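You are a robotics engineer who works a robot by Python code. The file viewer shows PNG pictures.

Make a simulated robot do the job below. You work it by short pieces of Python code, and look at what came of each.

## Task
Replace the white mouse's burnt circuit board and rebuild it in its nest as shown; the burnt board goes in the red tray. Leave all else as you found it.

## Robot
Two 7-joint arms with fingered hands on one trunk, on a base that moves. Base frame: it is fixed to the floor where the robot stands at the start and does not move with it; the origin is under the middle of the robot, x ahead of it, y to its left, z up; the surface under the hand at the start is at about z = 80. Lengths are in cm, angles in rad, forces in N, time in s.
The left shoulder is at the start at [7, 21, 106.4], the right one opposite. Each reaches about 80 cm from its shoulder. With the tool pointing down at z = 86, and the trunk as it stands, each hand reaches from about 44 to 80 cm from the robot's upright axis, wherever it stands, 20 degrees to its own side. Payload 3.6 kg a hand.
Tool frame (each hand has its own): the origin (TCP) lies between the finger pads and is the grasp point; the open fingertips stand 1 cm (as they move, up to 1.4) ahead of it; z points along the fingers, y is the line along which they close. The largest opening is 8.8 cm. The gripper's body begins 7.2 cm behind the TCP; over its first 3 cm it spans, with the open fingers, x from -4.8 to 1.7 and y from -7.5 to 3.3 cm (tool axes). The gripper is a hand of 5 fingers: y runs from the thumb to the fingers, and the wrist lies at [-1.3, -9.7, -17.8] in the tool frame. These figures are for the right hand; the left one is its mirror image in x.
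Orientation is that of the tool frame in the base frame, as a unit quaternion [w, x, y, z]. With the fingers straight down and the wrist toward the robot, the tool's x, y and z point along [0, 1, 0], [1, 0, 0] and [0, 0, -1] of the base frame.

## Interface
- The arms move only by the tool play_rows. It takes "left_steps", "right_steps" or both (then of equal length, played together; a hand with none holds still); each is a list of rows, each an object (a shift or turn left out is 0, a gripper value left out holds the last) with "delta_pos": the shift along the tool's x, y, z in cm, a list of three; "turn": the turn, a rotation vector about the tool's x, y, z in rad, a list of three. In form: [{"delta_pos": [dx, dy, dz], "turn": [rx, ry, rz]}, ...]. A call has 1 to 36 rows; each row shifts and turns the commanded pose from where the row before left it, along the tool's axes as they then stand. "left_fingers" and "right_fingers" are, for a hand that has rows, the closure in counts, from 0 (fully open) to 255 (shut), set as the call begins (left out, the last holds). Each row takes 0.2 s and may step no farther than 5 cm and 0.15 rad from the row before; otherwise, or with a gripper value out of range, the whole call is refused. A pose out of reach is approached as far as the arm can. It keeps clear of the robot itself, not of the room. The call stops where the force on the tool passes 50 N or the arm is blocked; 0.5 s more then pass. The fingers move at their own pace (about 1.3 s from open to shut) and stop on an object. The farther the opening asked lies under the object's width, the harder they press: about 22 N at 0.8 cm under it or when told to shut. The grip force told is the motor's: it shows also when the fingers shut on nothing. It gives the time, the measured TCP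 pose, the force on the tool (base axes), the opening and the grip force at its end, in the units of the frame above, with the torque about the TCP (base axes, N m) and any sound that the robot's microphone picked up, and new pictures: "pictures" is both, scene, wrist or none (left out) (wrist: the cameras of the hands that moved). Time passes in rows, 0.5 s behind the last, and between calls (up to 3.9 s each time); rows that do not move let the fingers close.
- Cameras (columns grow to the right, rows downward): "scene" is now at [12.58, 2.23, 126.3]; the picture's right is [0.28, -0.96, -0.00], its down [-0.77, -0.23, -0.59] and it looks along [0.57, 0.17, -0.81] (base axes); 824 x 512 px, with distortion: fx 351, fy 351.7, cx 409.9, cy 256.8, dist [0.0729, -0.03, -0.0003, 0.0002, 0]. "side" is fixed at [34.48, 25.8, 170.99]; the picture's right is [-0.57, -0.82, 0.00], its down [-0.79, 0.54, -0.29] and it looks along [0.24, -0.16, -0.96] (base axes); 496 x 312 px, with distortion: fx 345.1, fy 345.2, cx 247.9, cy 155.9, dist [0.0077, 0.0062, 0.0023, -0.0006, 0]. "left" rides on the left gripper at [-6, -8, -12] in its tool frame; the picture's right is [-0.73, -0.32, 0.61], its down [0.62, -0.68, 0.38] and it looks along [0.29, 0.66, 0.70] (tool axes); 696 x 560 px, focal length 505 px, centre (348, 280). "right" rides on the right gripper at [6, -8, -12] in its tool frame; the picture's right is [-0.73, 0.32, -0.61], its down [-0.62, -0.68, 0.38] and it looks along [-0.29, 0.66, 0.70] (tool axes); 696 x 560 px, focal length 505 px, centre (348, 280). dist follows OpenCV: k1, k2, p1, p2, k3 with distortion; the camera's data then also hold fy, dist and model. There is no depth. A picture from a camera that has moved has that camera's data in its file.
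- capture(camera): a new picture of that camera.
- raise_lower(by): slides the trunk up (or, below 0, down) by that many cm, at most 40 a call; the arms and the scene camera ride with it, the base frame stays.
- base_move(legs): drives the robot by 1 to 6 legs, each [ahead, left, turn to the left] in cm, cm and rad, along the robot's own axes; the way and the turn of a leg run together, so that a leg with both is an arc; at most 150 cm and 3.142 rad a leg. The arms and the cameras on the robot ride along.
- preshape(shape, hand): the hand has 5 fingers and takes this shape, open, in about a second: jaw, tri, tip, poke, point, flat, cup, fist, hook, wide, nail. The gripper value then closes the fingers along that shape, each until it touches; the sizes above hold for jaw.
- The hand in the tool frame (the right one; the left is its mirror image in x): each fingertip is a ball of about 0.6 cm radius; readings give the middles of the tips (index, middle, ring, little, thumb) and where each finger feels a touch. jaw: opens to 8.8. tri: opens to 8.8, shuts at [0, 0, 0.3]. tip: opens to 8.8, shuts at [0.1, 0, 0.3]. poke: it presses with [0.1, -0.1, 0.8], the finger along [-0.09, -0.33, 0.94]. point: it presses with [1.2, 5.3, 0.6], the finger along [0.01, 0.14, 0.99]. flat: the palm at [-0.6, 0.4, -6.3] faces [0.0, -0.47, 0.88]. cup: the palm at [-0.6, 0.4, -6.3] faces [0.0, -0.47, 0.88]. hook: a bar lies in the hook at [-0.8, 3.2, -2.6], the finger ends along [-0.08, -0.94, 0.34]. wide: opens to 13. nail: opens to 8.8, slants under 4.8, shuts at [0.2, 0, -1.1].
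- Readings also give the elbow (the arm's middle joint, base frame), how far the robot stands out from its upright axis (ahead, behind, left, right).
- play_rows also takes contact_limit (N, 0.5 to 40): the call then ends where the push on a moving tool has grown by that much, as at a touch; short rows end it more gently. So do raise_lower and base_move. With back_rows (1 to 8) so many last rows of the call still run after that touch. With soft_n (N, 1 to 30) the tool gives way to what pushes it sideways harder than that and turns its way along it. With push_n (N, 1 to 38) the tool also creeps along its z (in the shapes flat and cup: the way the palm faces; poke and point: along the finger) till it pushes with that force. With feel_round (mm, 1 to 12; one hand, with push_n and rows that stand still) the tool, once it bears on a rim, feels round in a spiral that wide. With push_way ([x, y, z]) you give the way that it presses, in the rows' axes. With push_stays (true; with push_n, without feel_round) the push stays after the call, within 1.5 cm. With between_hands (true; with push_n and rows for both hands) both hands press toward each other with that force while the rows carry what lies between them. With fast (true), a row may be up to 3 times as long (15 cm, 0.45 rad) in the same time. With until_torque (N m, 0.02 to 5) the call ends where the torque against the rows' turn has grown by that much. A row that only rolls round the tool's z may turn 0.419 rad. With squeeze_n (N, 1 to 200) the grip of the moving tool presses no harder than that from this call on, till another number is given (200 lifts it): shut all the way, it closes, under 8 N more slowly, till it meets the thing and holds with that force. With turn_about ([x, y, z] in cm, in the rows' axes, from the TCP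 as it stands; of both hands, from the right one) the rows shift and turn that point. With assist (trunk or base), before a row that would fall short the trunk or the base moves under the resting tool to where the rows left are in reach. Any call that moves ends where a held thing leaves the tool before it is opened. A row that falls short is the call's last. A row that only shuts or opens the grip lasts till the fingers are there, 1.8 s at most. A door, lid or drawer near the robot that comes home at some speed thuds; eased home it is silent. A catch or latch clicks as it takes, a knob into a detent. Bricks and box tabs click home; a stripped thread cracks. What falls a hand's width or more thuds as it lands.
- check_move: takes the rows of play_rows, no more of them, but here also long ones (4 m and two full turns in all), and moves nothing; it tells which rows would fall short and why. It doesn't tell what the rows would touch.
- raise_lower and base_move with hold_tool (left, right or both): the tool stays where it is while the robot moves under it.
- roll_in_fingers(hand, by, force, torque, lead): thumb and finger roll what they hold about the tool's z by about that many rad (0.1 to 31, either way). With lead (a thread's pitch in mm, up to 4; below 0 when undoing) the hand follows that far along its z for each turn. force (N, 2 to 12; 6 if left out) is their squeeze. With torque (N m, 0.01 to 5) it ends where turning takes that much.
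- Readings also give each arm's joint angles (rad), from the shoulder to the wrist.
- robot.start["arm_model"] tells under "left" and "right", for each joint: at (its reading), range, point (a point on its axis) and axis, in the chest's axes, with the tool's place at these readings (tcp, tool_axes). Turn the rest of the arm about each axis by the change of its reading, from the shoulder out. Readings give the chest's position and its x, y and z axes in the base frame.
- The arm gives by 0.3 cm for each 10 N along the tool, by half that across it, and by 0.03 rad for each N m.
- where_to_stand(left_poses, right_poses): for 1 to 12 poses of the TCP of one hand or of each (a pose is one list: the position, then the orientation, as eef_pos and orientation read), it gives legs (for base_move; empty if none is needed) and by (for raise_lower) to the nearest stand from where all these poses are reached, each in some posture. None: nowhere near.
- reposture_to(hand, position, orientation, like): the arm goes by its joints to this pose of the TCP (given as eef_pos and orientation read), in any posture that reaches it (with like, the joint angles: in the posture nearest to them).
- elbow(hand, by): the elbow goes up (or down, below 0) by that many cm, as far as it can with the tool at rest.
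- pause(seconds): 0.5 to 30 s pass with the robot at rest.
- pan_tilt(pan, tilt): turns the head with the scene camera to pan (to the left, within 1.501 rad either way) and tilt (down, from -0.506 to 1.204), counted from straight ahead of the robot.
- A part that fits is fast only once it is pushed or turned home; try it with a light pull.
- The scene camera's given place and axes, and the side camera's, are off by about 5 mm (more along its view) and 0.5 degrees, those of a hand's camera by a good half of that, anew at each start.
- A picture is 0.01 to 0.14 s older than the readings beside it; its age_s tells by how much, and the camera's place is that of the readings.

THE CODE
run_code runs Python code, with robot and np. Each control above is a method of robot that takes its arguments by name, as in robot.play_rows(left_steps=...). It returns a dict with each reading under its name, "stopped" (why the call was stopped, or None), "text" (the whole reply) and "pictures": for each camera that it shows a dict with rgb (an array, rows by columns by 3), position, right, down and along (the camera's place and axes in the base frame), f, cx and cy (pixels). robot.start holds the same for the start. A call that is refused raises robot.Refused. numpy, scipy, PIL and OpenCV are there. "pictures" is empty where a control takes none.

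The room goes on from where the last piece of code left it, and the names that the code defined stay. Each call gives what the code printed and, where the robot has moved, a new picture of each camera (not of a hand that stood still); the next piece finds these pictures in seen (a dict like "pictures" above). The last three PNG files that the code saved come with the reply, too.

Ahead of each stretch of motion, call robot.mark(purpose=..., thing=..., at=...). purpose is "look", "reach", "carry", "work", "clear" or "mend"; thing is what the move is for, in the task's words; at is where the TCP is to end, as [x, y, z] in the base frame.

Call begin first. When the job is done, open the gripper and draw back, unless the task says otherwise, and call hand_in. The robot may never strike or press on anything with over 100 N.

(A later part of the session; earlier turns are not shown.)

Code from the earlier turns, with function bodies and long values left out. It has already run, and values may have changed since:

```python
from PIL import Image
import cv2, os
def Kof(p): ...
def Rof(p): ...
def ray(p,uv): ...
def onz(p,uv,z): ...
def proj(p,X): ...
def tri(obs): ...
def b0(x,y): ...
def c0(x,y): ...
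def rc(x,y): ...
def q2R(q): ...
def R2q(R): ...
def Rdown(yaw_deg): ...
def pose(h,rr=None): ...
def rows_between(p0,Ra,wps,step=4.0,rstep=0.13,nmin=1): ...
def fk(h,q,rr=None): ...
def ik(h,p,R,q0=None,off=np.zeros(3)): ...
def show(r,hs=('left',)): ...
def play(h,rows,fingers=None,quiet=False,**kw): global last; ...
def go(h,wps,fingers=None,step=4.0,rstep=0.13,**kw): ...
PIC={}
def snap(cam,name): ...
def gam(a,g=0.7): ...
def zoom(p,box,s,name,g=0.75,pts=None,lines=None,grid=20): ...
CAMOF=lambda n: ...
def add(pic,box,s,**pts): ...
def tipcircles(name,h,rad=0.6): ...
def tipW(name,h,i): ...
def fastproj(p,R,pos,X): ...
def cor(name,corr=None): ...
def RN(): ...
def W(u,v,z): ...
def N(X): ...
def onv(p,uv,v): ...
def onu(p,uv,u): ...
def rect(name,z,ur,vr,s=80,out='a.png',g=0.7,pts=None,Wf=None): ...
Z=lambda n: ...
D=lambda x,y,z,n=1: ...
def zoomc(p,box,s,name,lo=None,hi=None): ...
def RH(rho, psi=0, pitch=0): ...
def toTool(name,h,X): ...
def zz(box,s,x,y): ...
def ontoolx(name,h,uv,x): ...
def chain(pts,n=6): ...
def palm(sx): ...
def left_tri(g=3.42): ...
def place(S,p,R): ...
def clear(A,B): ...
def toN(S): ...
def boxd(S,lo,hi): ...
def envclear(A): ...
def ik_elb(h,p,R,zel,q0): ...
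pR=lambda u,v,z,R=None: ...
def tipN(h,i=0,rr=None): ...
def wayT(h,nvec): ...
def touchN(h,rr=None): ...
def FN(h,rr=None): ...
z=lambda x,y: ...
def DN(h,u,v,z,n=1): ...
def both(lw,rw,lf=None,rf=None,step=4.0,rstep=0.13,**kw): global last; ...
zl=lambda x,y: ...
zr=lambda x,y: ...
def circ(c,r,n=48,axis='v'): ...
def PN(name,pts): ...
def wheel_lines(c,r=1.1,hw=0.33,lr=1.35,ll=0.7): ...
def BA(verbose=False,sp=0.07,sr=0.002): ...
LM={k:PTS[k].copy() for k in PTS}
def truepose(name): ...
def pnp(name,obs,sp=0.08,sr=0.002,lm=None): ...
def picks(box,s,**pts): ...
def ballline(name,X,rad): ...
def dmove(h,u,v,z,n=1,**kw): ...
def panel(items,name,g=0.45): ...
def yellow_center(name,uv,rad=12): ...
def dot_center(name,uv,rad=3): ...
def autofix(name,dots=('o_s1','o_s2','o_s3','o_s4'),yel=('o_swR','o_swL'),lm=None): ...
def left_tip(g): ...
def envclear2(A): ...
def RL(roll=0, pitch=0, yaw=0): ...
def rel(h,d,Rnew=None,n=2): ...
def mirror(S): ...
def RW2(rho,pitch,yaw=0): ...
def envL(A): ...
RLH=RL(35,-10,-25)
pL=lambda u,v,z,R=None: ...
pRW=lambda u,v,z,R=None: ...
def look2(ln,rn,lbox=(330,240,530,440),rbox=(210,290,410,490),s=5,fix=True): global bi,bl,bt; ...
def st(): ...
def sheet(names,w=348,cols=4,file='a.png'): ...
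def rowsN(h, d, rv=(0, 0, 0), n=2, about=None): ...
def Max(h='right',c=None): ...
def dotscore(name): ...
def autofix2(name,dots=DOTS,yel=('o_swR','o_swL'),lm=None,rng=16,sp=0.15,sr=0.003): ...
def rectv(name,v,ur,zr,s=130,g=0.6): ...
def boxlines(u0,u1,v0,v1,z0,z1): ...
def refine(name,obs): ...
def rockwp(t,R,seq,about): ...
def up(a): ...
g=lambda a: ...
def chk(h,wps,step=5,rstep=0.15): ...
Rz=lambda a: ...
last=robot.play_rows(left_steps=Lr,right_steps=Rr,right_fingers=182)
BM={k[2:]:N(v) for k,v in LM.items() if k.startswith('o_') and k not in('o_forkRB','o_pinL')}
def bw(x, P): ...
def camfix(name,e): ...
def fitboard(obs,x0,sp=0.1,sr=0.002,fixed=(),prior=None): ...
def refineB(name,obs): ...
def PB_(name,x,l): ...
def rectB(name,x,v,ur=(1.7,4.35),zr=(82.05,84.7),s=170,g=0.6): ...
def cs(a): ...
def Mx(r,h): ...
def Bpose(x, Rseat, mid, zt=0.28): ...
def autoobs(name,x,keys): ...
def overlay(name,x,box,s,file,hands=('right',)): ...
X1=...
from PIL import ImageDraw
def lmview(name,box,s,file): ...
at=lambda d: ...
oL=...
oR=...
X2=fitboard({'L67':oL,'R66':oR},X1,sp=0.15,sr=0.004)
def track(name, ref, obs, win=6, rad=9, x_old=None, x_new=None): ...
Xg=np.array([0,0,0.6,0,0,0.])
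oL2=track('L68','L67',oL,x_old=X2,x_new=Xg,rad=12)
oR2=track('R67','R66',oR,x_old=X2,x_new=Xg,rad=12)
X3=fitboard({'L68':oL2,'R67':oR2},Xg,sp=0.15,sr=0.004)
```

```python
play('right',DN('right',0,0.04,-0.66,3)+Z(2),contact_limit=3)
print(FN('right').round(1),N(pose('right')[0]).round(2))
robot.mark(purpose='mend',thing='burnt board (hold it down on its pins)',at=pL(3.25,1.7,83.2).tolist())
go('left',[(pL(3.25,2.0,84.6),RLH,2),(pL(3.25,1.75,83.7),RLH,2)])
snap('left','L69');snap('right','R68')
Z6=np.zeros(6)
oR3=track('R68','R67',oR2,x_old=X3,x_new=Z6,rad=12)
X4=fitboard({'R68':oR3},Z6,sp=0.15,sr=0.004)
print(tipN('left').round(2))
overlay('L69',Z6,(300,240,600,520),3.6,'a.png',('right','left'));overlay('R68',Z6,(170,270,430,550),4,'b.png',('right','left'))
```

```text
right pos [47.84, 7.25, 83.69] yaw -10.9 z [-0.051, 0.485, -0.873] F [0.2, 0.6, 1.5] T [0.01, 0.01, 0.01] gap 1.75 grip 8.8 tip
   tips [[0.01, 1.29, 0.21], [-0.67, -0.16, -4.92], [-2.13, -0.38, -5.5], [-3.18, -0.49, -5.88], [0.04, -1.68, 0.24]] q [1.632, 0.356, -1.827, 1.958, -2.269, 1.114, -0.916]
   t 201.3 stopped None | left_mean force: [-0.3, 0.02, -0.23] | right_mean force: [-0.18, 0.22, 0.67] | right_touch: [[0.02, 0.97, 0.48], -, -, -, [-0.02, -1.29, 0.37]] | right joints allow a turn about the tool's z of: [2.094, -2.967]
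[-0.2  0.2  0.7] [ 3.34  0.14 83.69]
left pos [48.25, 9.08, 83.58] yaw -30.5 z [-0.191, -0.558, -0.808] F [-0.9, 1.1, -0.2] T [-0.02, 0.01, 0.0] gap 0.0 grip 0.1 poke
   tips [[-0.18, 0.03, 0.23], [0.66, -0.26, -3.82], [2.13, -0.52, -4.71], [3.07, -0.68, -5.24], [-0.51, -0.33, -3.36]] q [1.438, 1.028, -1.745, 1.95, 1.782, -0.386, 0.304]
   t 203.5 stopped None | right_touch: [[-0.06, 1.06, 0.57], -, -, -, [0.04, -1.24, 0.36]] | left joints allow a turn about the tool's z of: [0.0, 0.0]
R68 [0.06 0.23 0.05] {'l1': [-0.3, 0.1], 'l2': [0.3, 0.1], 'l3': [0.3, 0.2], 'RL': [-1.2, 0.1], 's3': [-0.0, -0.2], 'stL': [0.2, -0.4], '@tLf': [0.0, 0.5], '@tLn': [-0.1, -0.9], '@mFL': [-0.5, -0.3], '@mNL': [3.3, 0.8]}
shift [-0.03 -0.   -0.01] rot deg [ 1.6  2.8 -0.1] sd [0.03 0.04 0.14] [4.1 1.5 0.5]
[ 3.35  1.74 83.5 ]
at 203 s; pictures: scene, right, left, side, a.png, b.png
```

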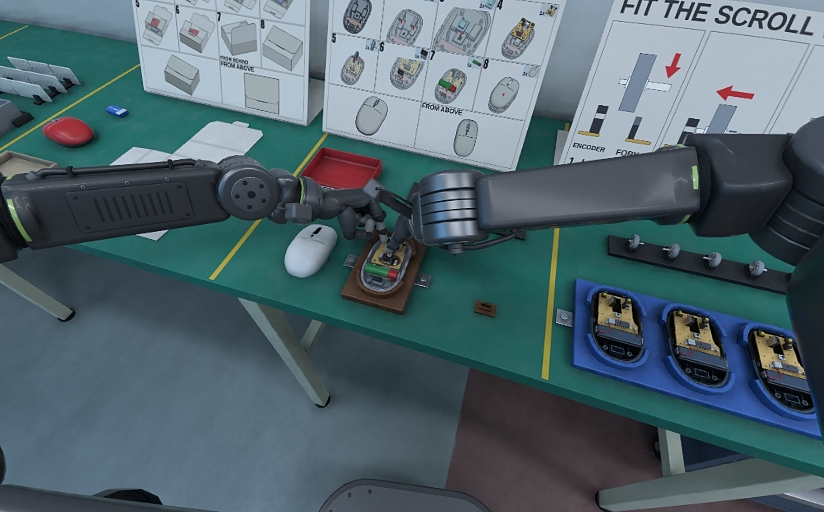

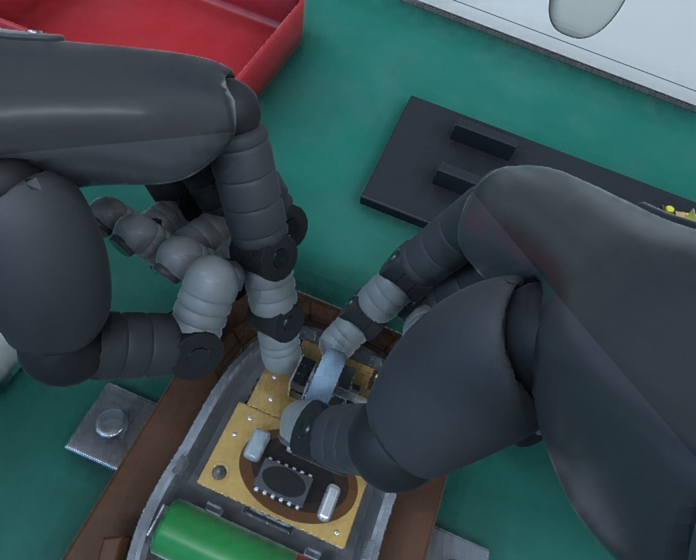

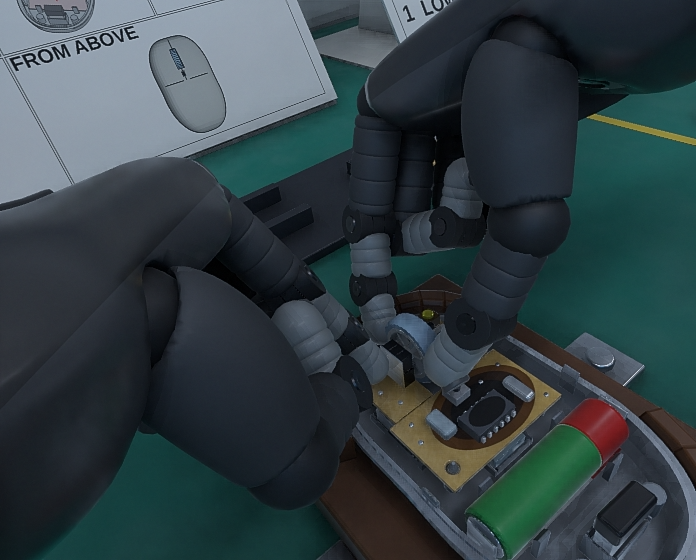

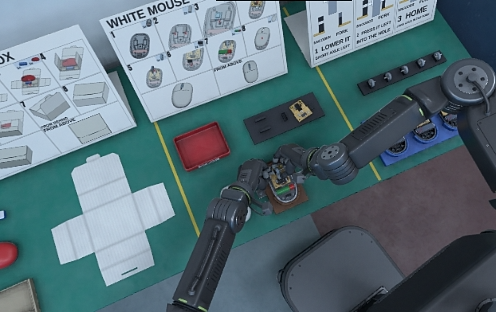

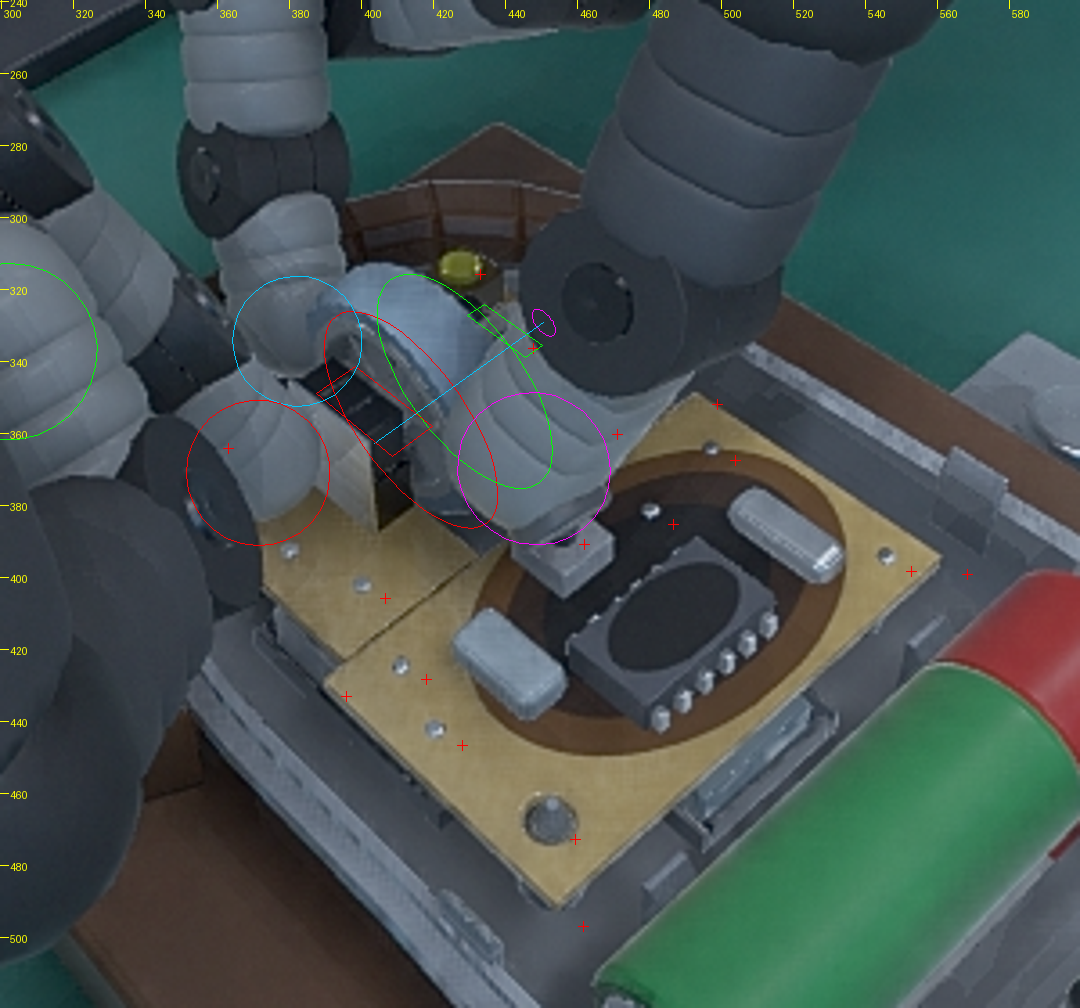

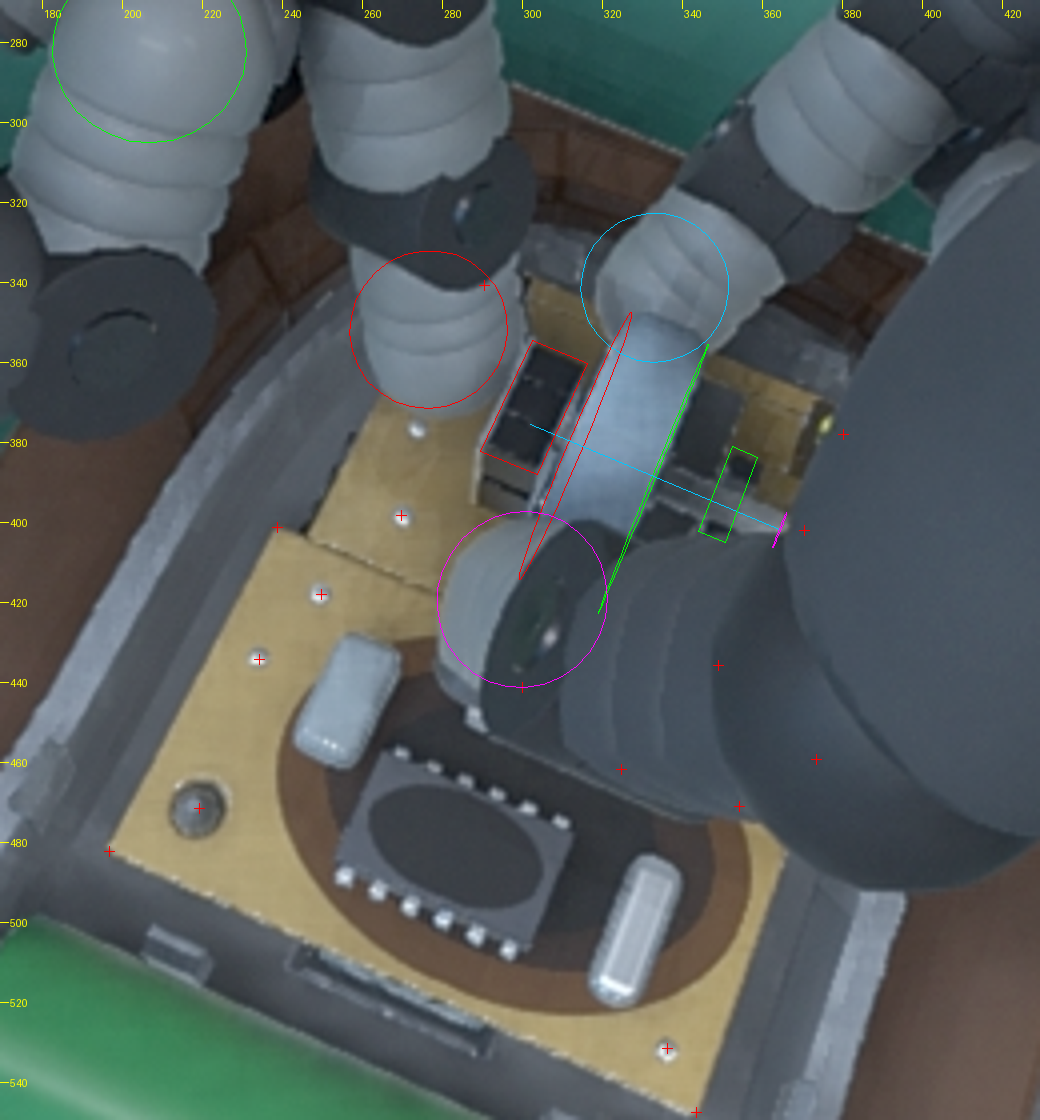

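```python
play('left',Z(6),push_n=14,push_way=wayT('left',(0,0,-1)),push_stays=True)
print(tipN('left').round(2),touchN('left'),FN('left').round(1),FN('right').round(1),touchN('right'))
c=robot.capture(camera='right');print([k for k in c.keys()]);print(c['text'][:600])
```

```text
left pos [48.38, 9.05, 83.19] yaw -30.4 z [-0.189, -0.562, -0.805] F [-0.6, -0.7, 14.5] T [-0.04, 0.01, 0.02] gap 0.0 grip 0.1 poke
   tips [[-0.25, -0.22, 0.17], [0.66, -0.26, -3.82], [2.13, -0.52, -4.71], [3.07, -0.68, -5.24], [-0.51, -0.33, -3.36]] q [1.415, 1.021, -1.733, 1.934, 1.792, -0.377, 0.278]
   t 205.1 stopped None | left_mean force: [-0.06, -1.59, 10.99] | left_still pressing with: 14 | left_touch: [[0.15, -0.05, 0.78], -, -, -, -] | right_mean force: [0.62, 1.14, 2.69] | right_touch: [[0.0, 1.09, 0.46], -, -, -, [-0.01, -1.13, 0.34]] | left joints allow a turn about the tool's z of: [0.0, 0.0]
[ 3.23  1.8  83.16] [(0, [3.48, 1.68, 82.47], [0.25, -0.12, -0.7])] [ 0.2 -1.6 11. ] [0.4 1.2 2.7] [(0, [4.4, 0.3, 83.23], [-0.17, -0.12, -0.03]), (4, [2.22, 0.24, 83.68], [0.47, 0.06, -0.2])]
['stopped', 'text', 'taken', 'pictures']
taken
at 205 s; pictures: scene, left, side
```

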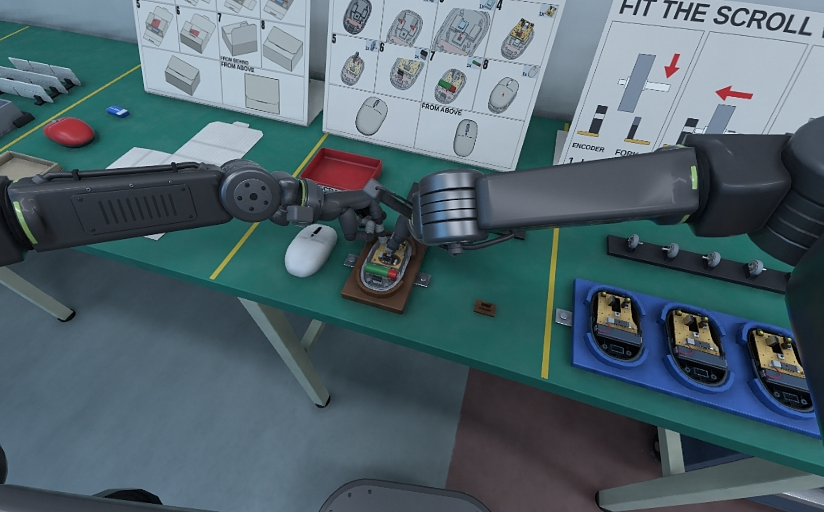

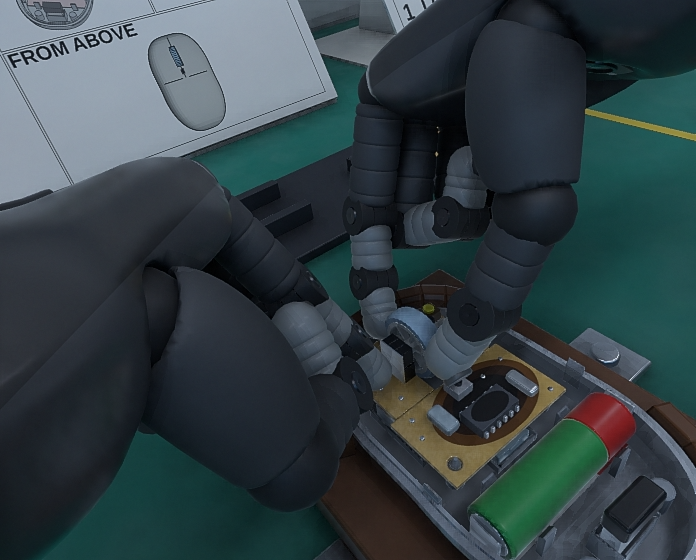

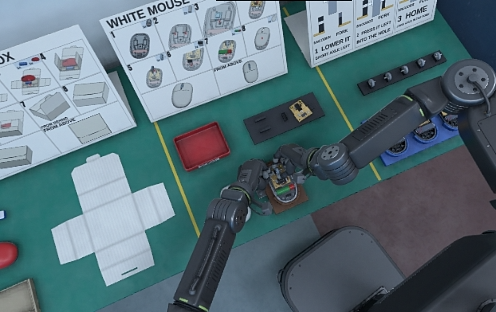

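```python
def wrench(rr=None,h='right'):
    rr=rr or last;t,R=pose(h,rr);F=FN(h,rr);T=RN().T@np.array(rr[h+'_wrist_torque'])*100
    tips=np.array(rr[h+'_fingertips']);mid=(tips[0]+tips[4])/2
    r=-RN().T@R@mid
    return F,T+np.cross(r,RN().T@np.array(rr[h+'_contact_force']))
def rep(rr=None):
    rr=rr or last;F,M=wrench(rr);tc=touchN('right',rr)
    print('F',F.round(1),'Mmid',M.round(1),'gap',rr['right_finger_gap'],'grip',rr['right_gripper_force'],'I',tipN('right',0,rr).round(2),'T',tipN('right',4,rr).round(2),'| touch',[(i,d) for i,_,d in tc],'| L',FN('left',rr).round(1),[l for l in rr['text'].split('\n') if 'heard' in l],rr['stopped'])
robot.mark(purpose='work',thing='scroll wheel (pull it out of the burnt board)',at=W(3.2,-0.7,83.75).tolist())
play('right',DN('right',0,0,0.08,1)+Z(3),230,squeeze_n=20,quiet=True);rep()
play('right',rowsN('right',(0,-0.4,0),(0,0,3.5),2,about=tipN('right',0))+Z(2),quiet=True);rep()
snap('left','L70');snap('right','R69')
zoom(PIC['L70'],(330,250,530,450),5,'a.png');zoom(PIC['R69'],(240,300,400,460),6,'b.png')
```

```text
F [0.4 1.9 1.6] Mmid [-0.4 -3.4 -2.8] gap 1.37 grip 14.7 I [ 4.54  0.38 83.27] T [ 1.85  0.19 83.86] | touch [(0, [-0.2, -0.04, 0.04]), (4, [0.35, 0.04, -0.02])] | L [-2.6 -2.  14.5] [] None
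F [1.4 5.2 0.2] Mmid [-2.9 -1.1 -5.4] gap 1.38 grip 13.8 I [ 4.67  0.18 83.44] T [ 1.8  -0.05 84.02] | touch [(0, [-0.37, -0.03, -0.03]), (4, [0.44, -0.02, -0.18])] | L [-4.6 -2.2 14.8] [] None
at 208 s; pictures: scene, right, side, a.png, b.png
```

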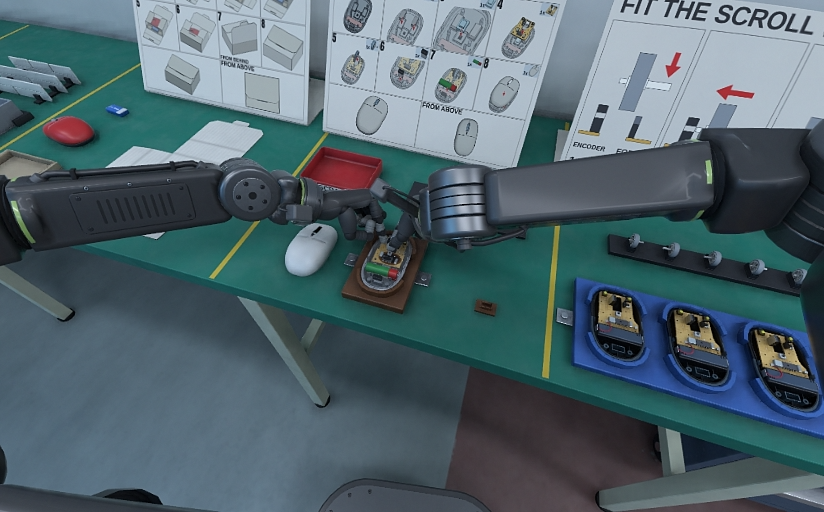

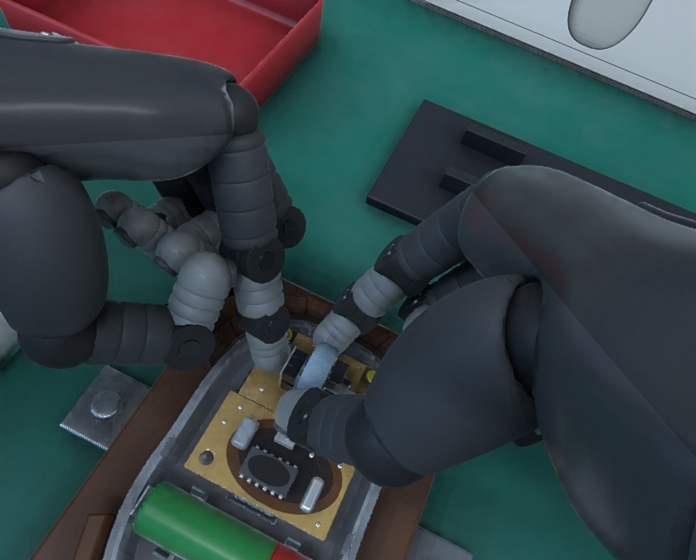

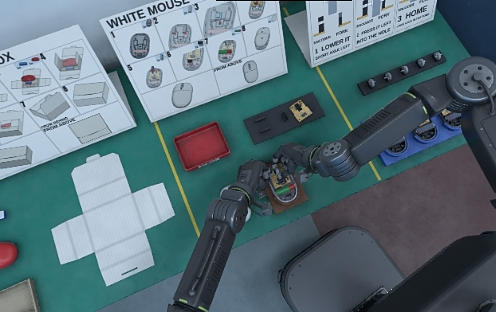

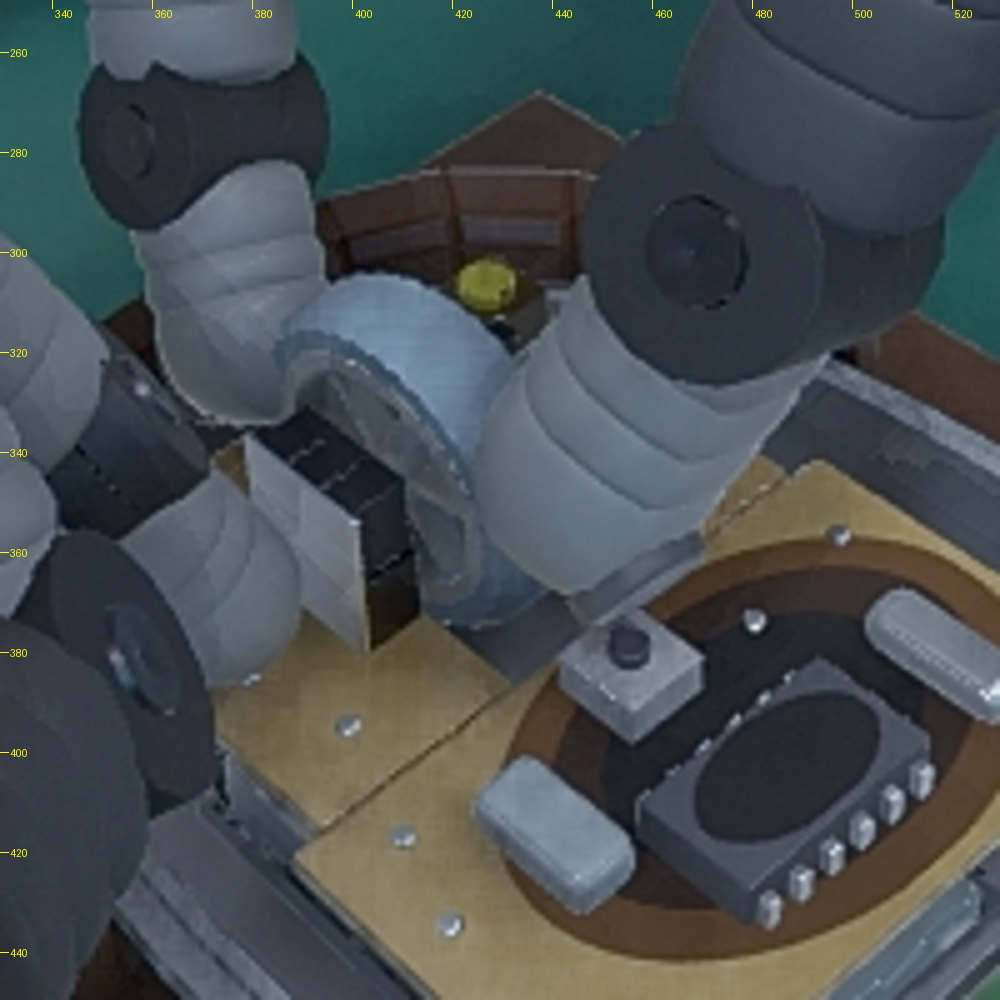

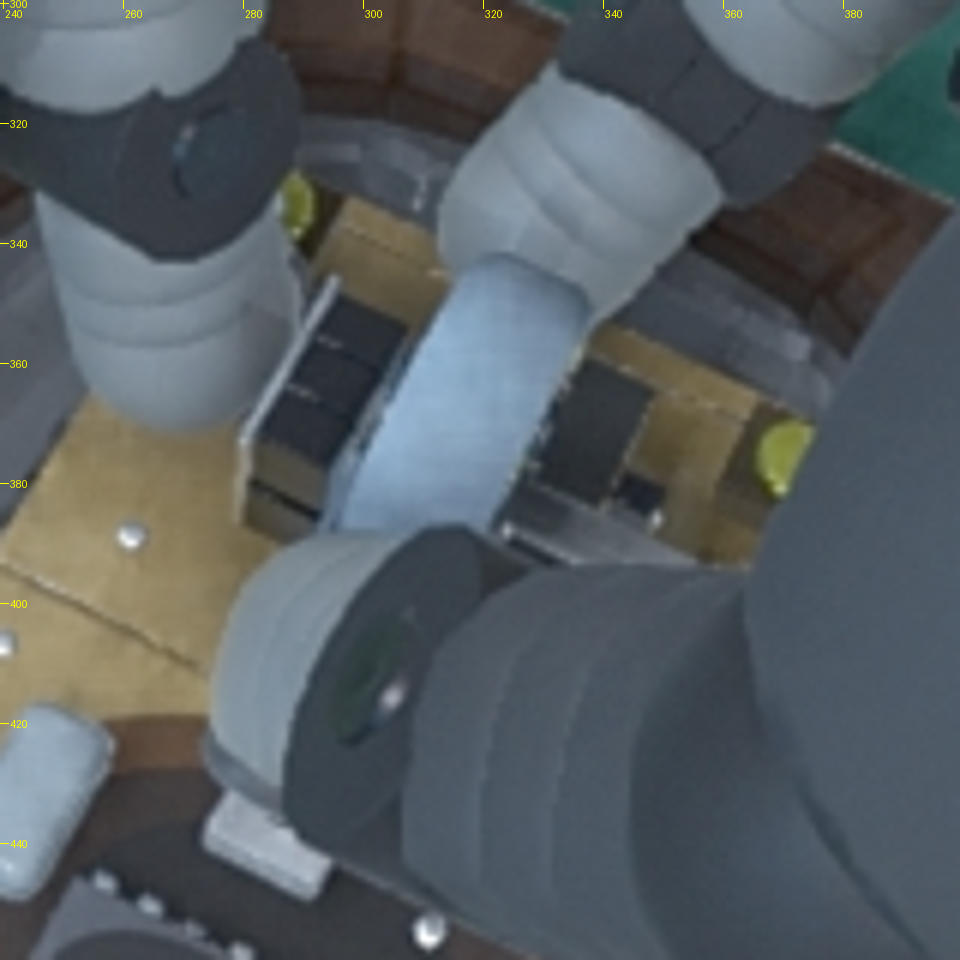

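```python
play('right',DN('right',0.0,-0.3,-0.12,2)+Z(2),255,squeeze_n=22,quiet=True);rep()
snap('left','L71');snap('right','R70')
zoom(PIC['L71'],(330,250,530,450),5,'a.png');zoom(PIC['R70'],(240,300,400,460),6,'b.png')
```

```text
F [2.  9.7 5.2] Mmid [1.3 0.8 0.8] gap 1.3 grip 22.0 I [ 4.52  0.07 83.25] T [ 1.93  0.05 84.06] | touch [(0, [-0.19, -0.02, 0.07]), (4, [0.29, -0.02, -0.12])] | L [-5.5 -1.9 14.3] [] None
at 209 s; pictures: scene, side, a.png, b.png
```

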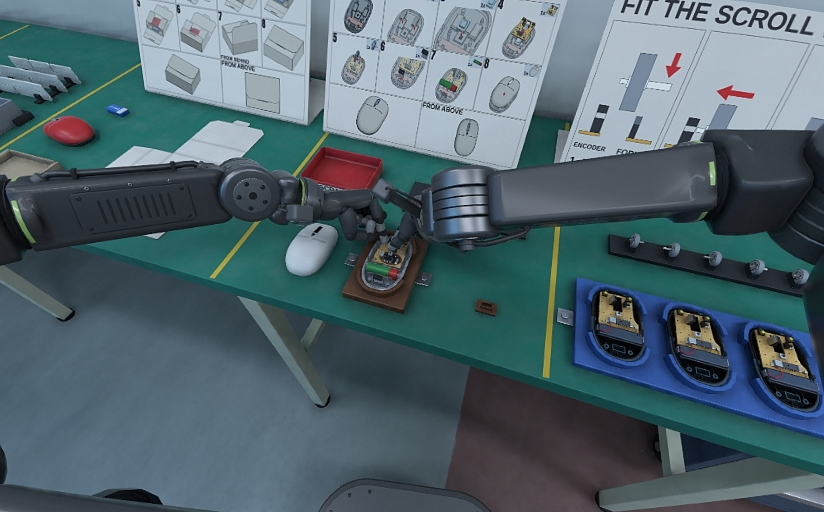

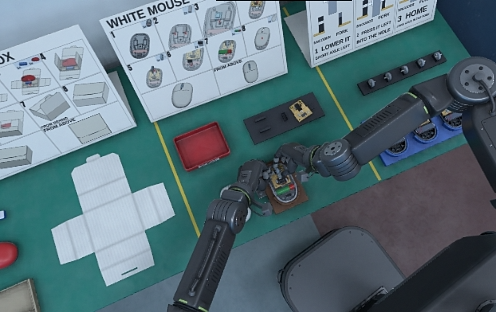

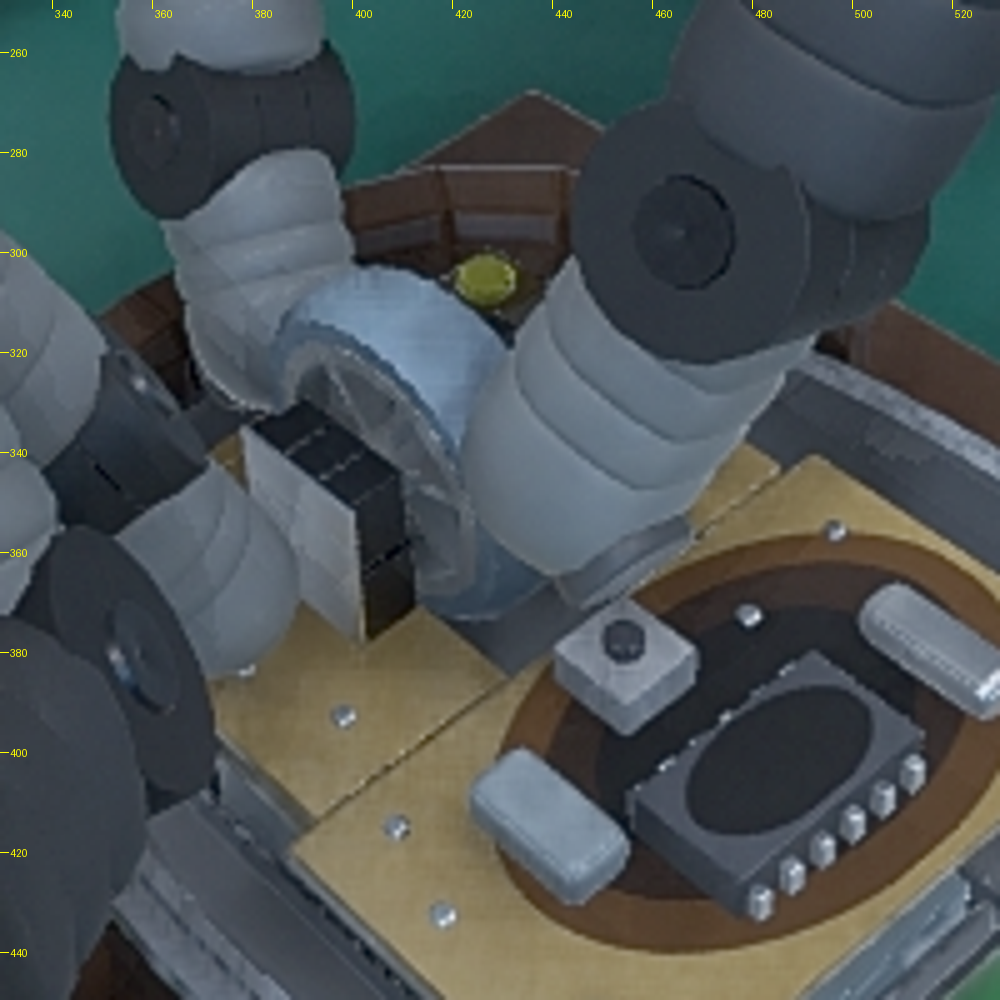

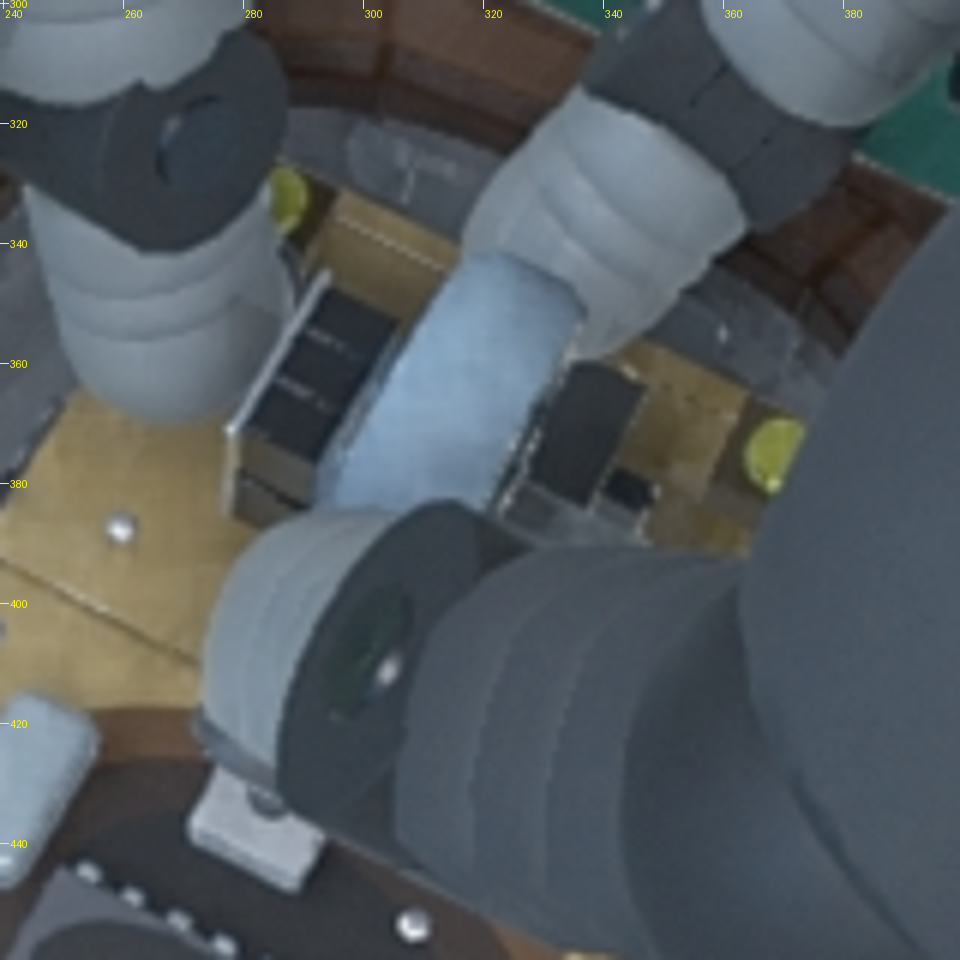

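```python
play('right',rowsN('right',(0.06,-0.25,0.12),(0,0,2),2,about=tipN('right',0))+Z(2),quiet=True);rep()
snap('left','L72');snap('right','R71')
zoom(PIC['L72'],(330,250,530,450),5,'a.png');zoom(PIC['R71'],(240,300,400,460),6,'b.png')
```

```text
F [2.4 3.3 2.9] Mmid [ 2.8  1.8 -3.2] gap 0.78 grip 0.1 I [ 4.   -0.95 83.8 ] T [ 3.55 -1.38 84.28] | touch [] | L [-5.6  0.5 13.2] [] None
at 210 s; pictures: scene, right, side, a.png, b.png
```

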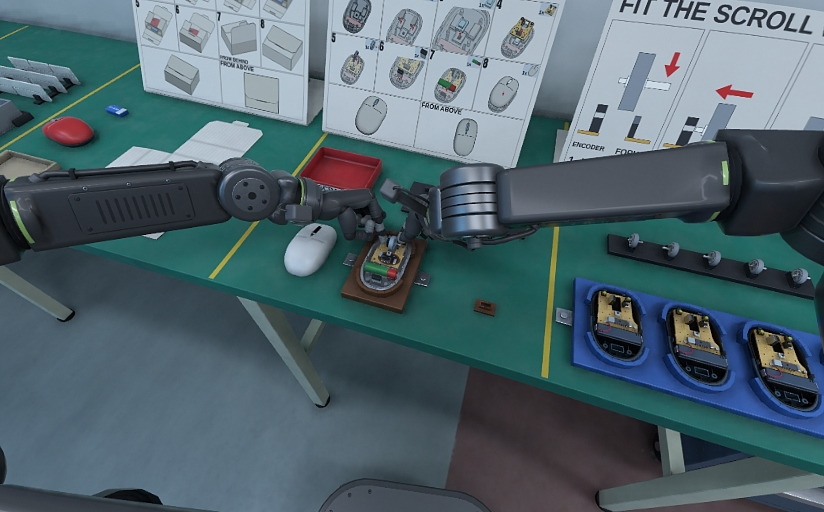

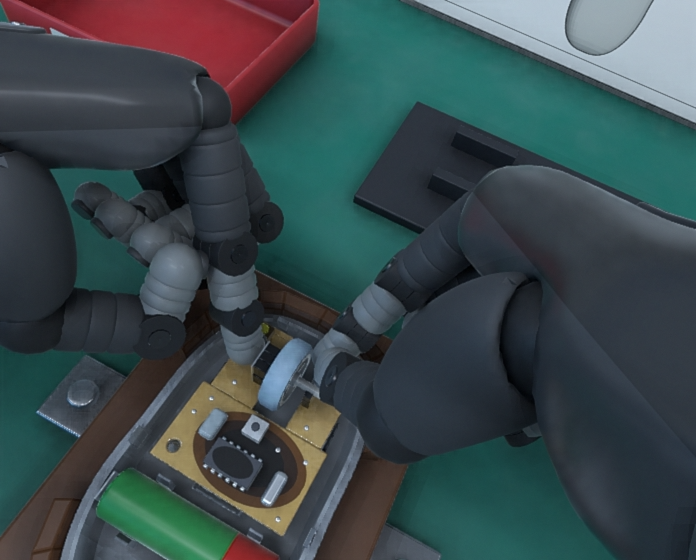

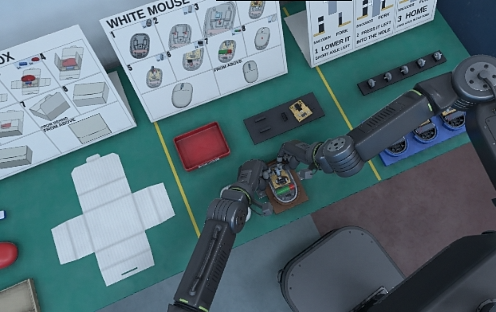

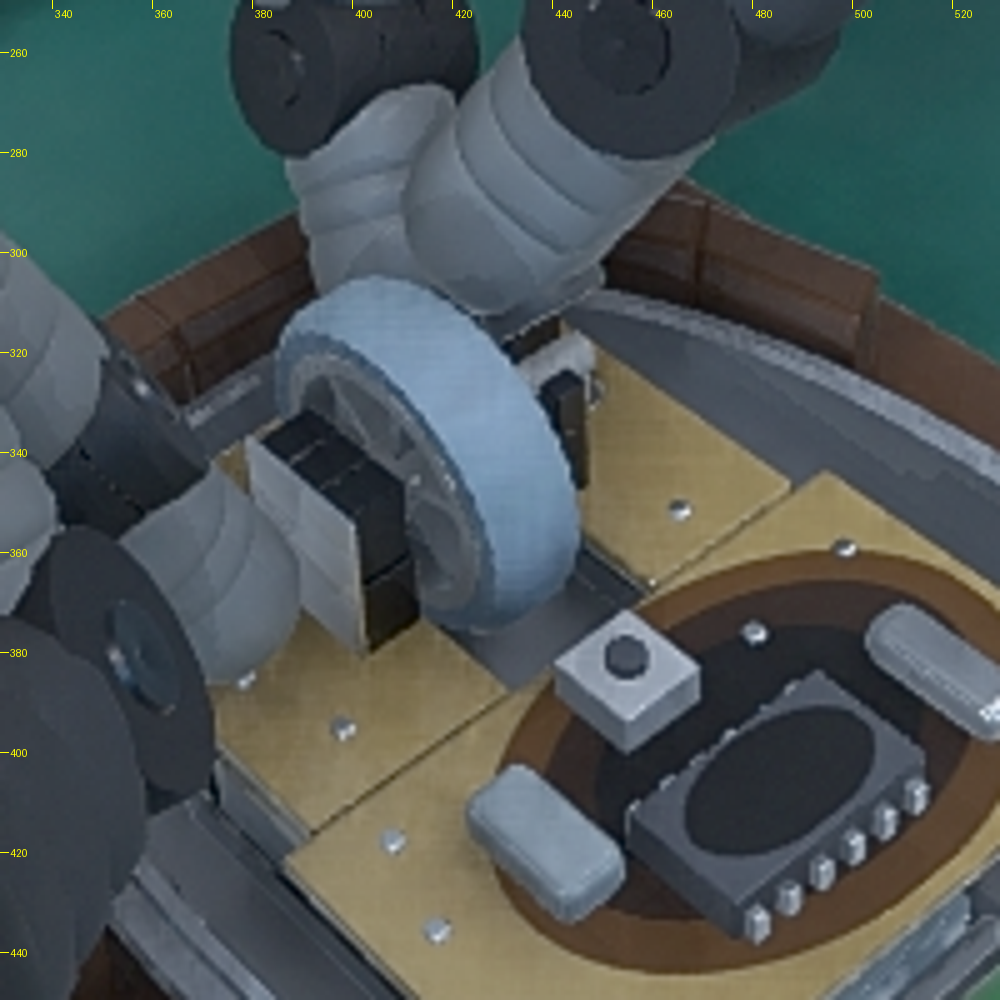

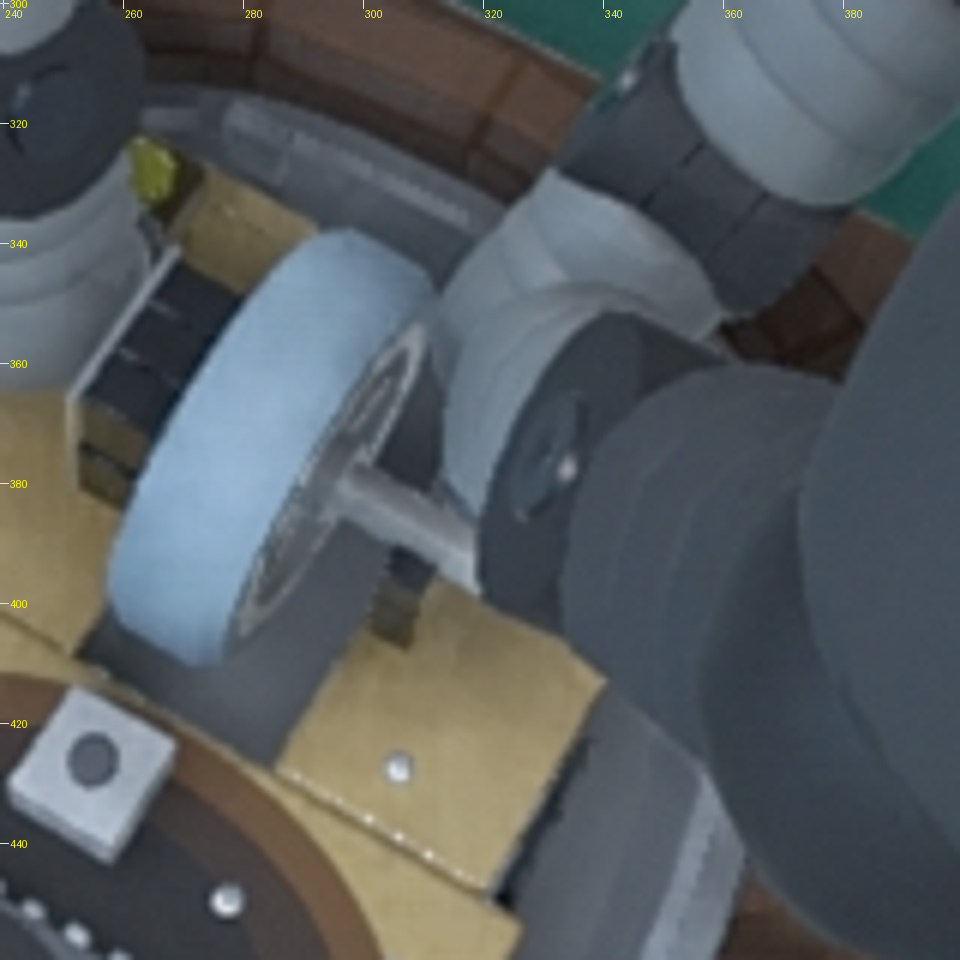

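```python
names=['L24','L26','L28','L30','L33','L36','L39','L42','L45','L48','L50','L52','L54','L56','L57','L58','L59','L69','L70','L71','L72']
ims=[]
for n in names:
    im=rectB(n,Z6,0.35,ur=(1.5,4.55),zr=(82.0,85.0),s=75,g=0.55)
    im=Image.fromarray(im[:,::-1].copy());ImageDraw.Draw(im).text((3,3),n,fill=(255,255,0));ims.append(im)
w,h=ims[0].size;S=Image.new('RGB',(w*7,h*3))
for i,im in enumerate(ims): S.paste(im,((i%7)*w,(i//7)*h))
S.save('a.png')
```

```text
at 210 s; pictures: a.png
```

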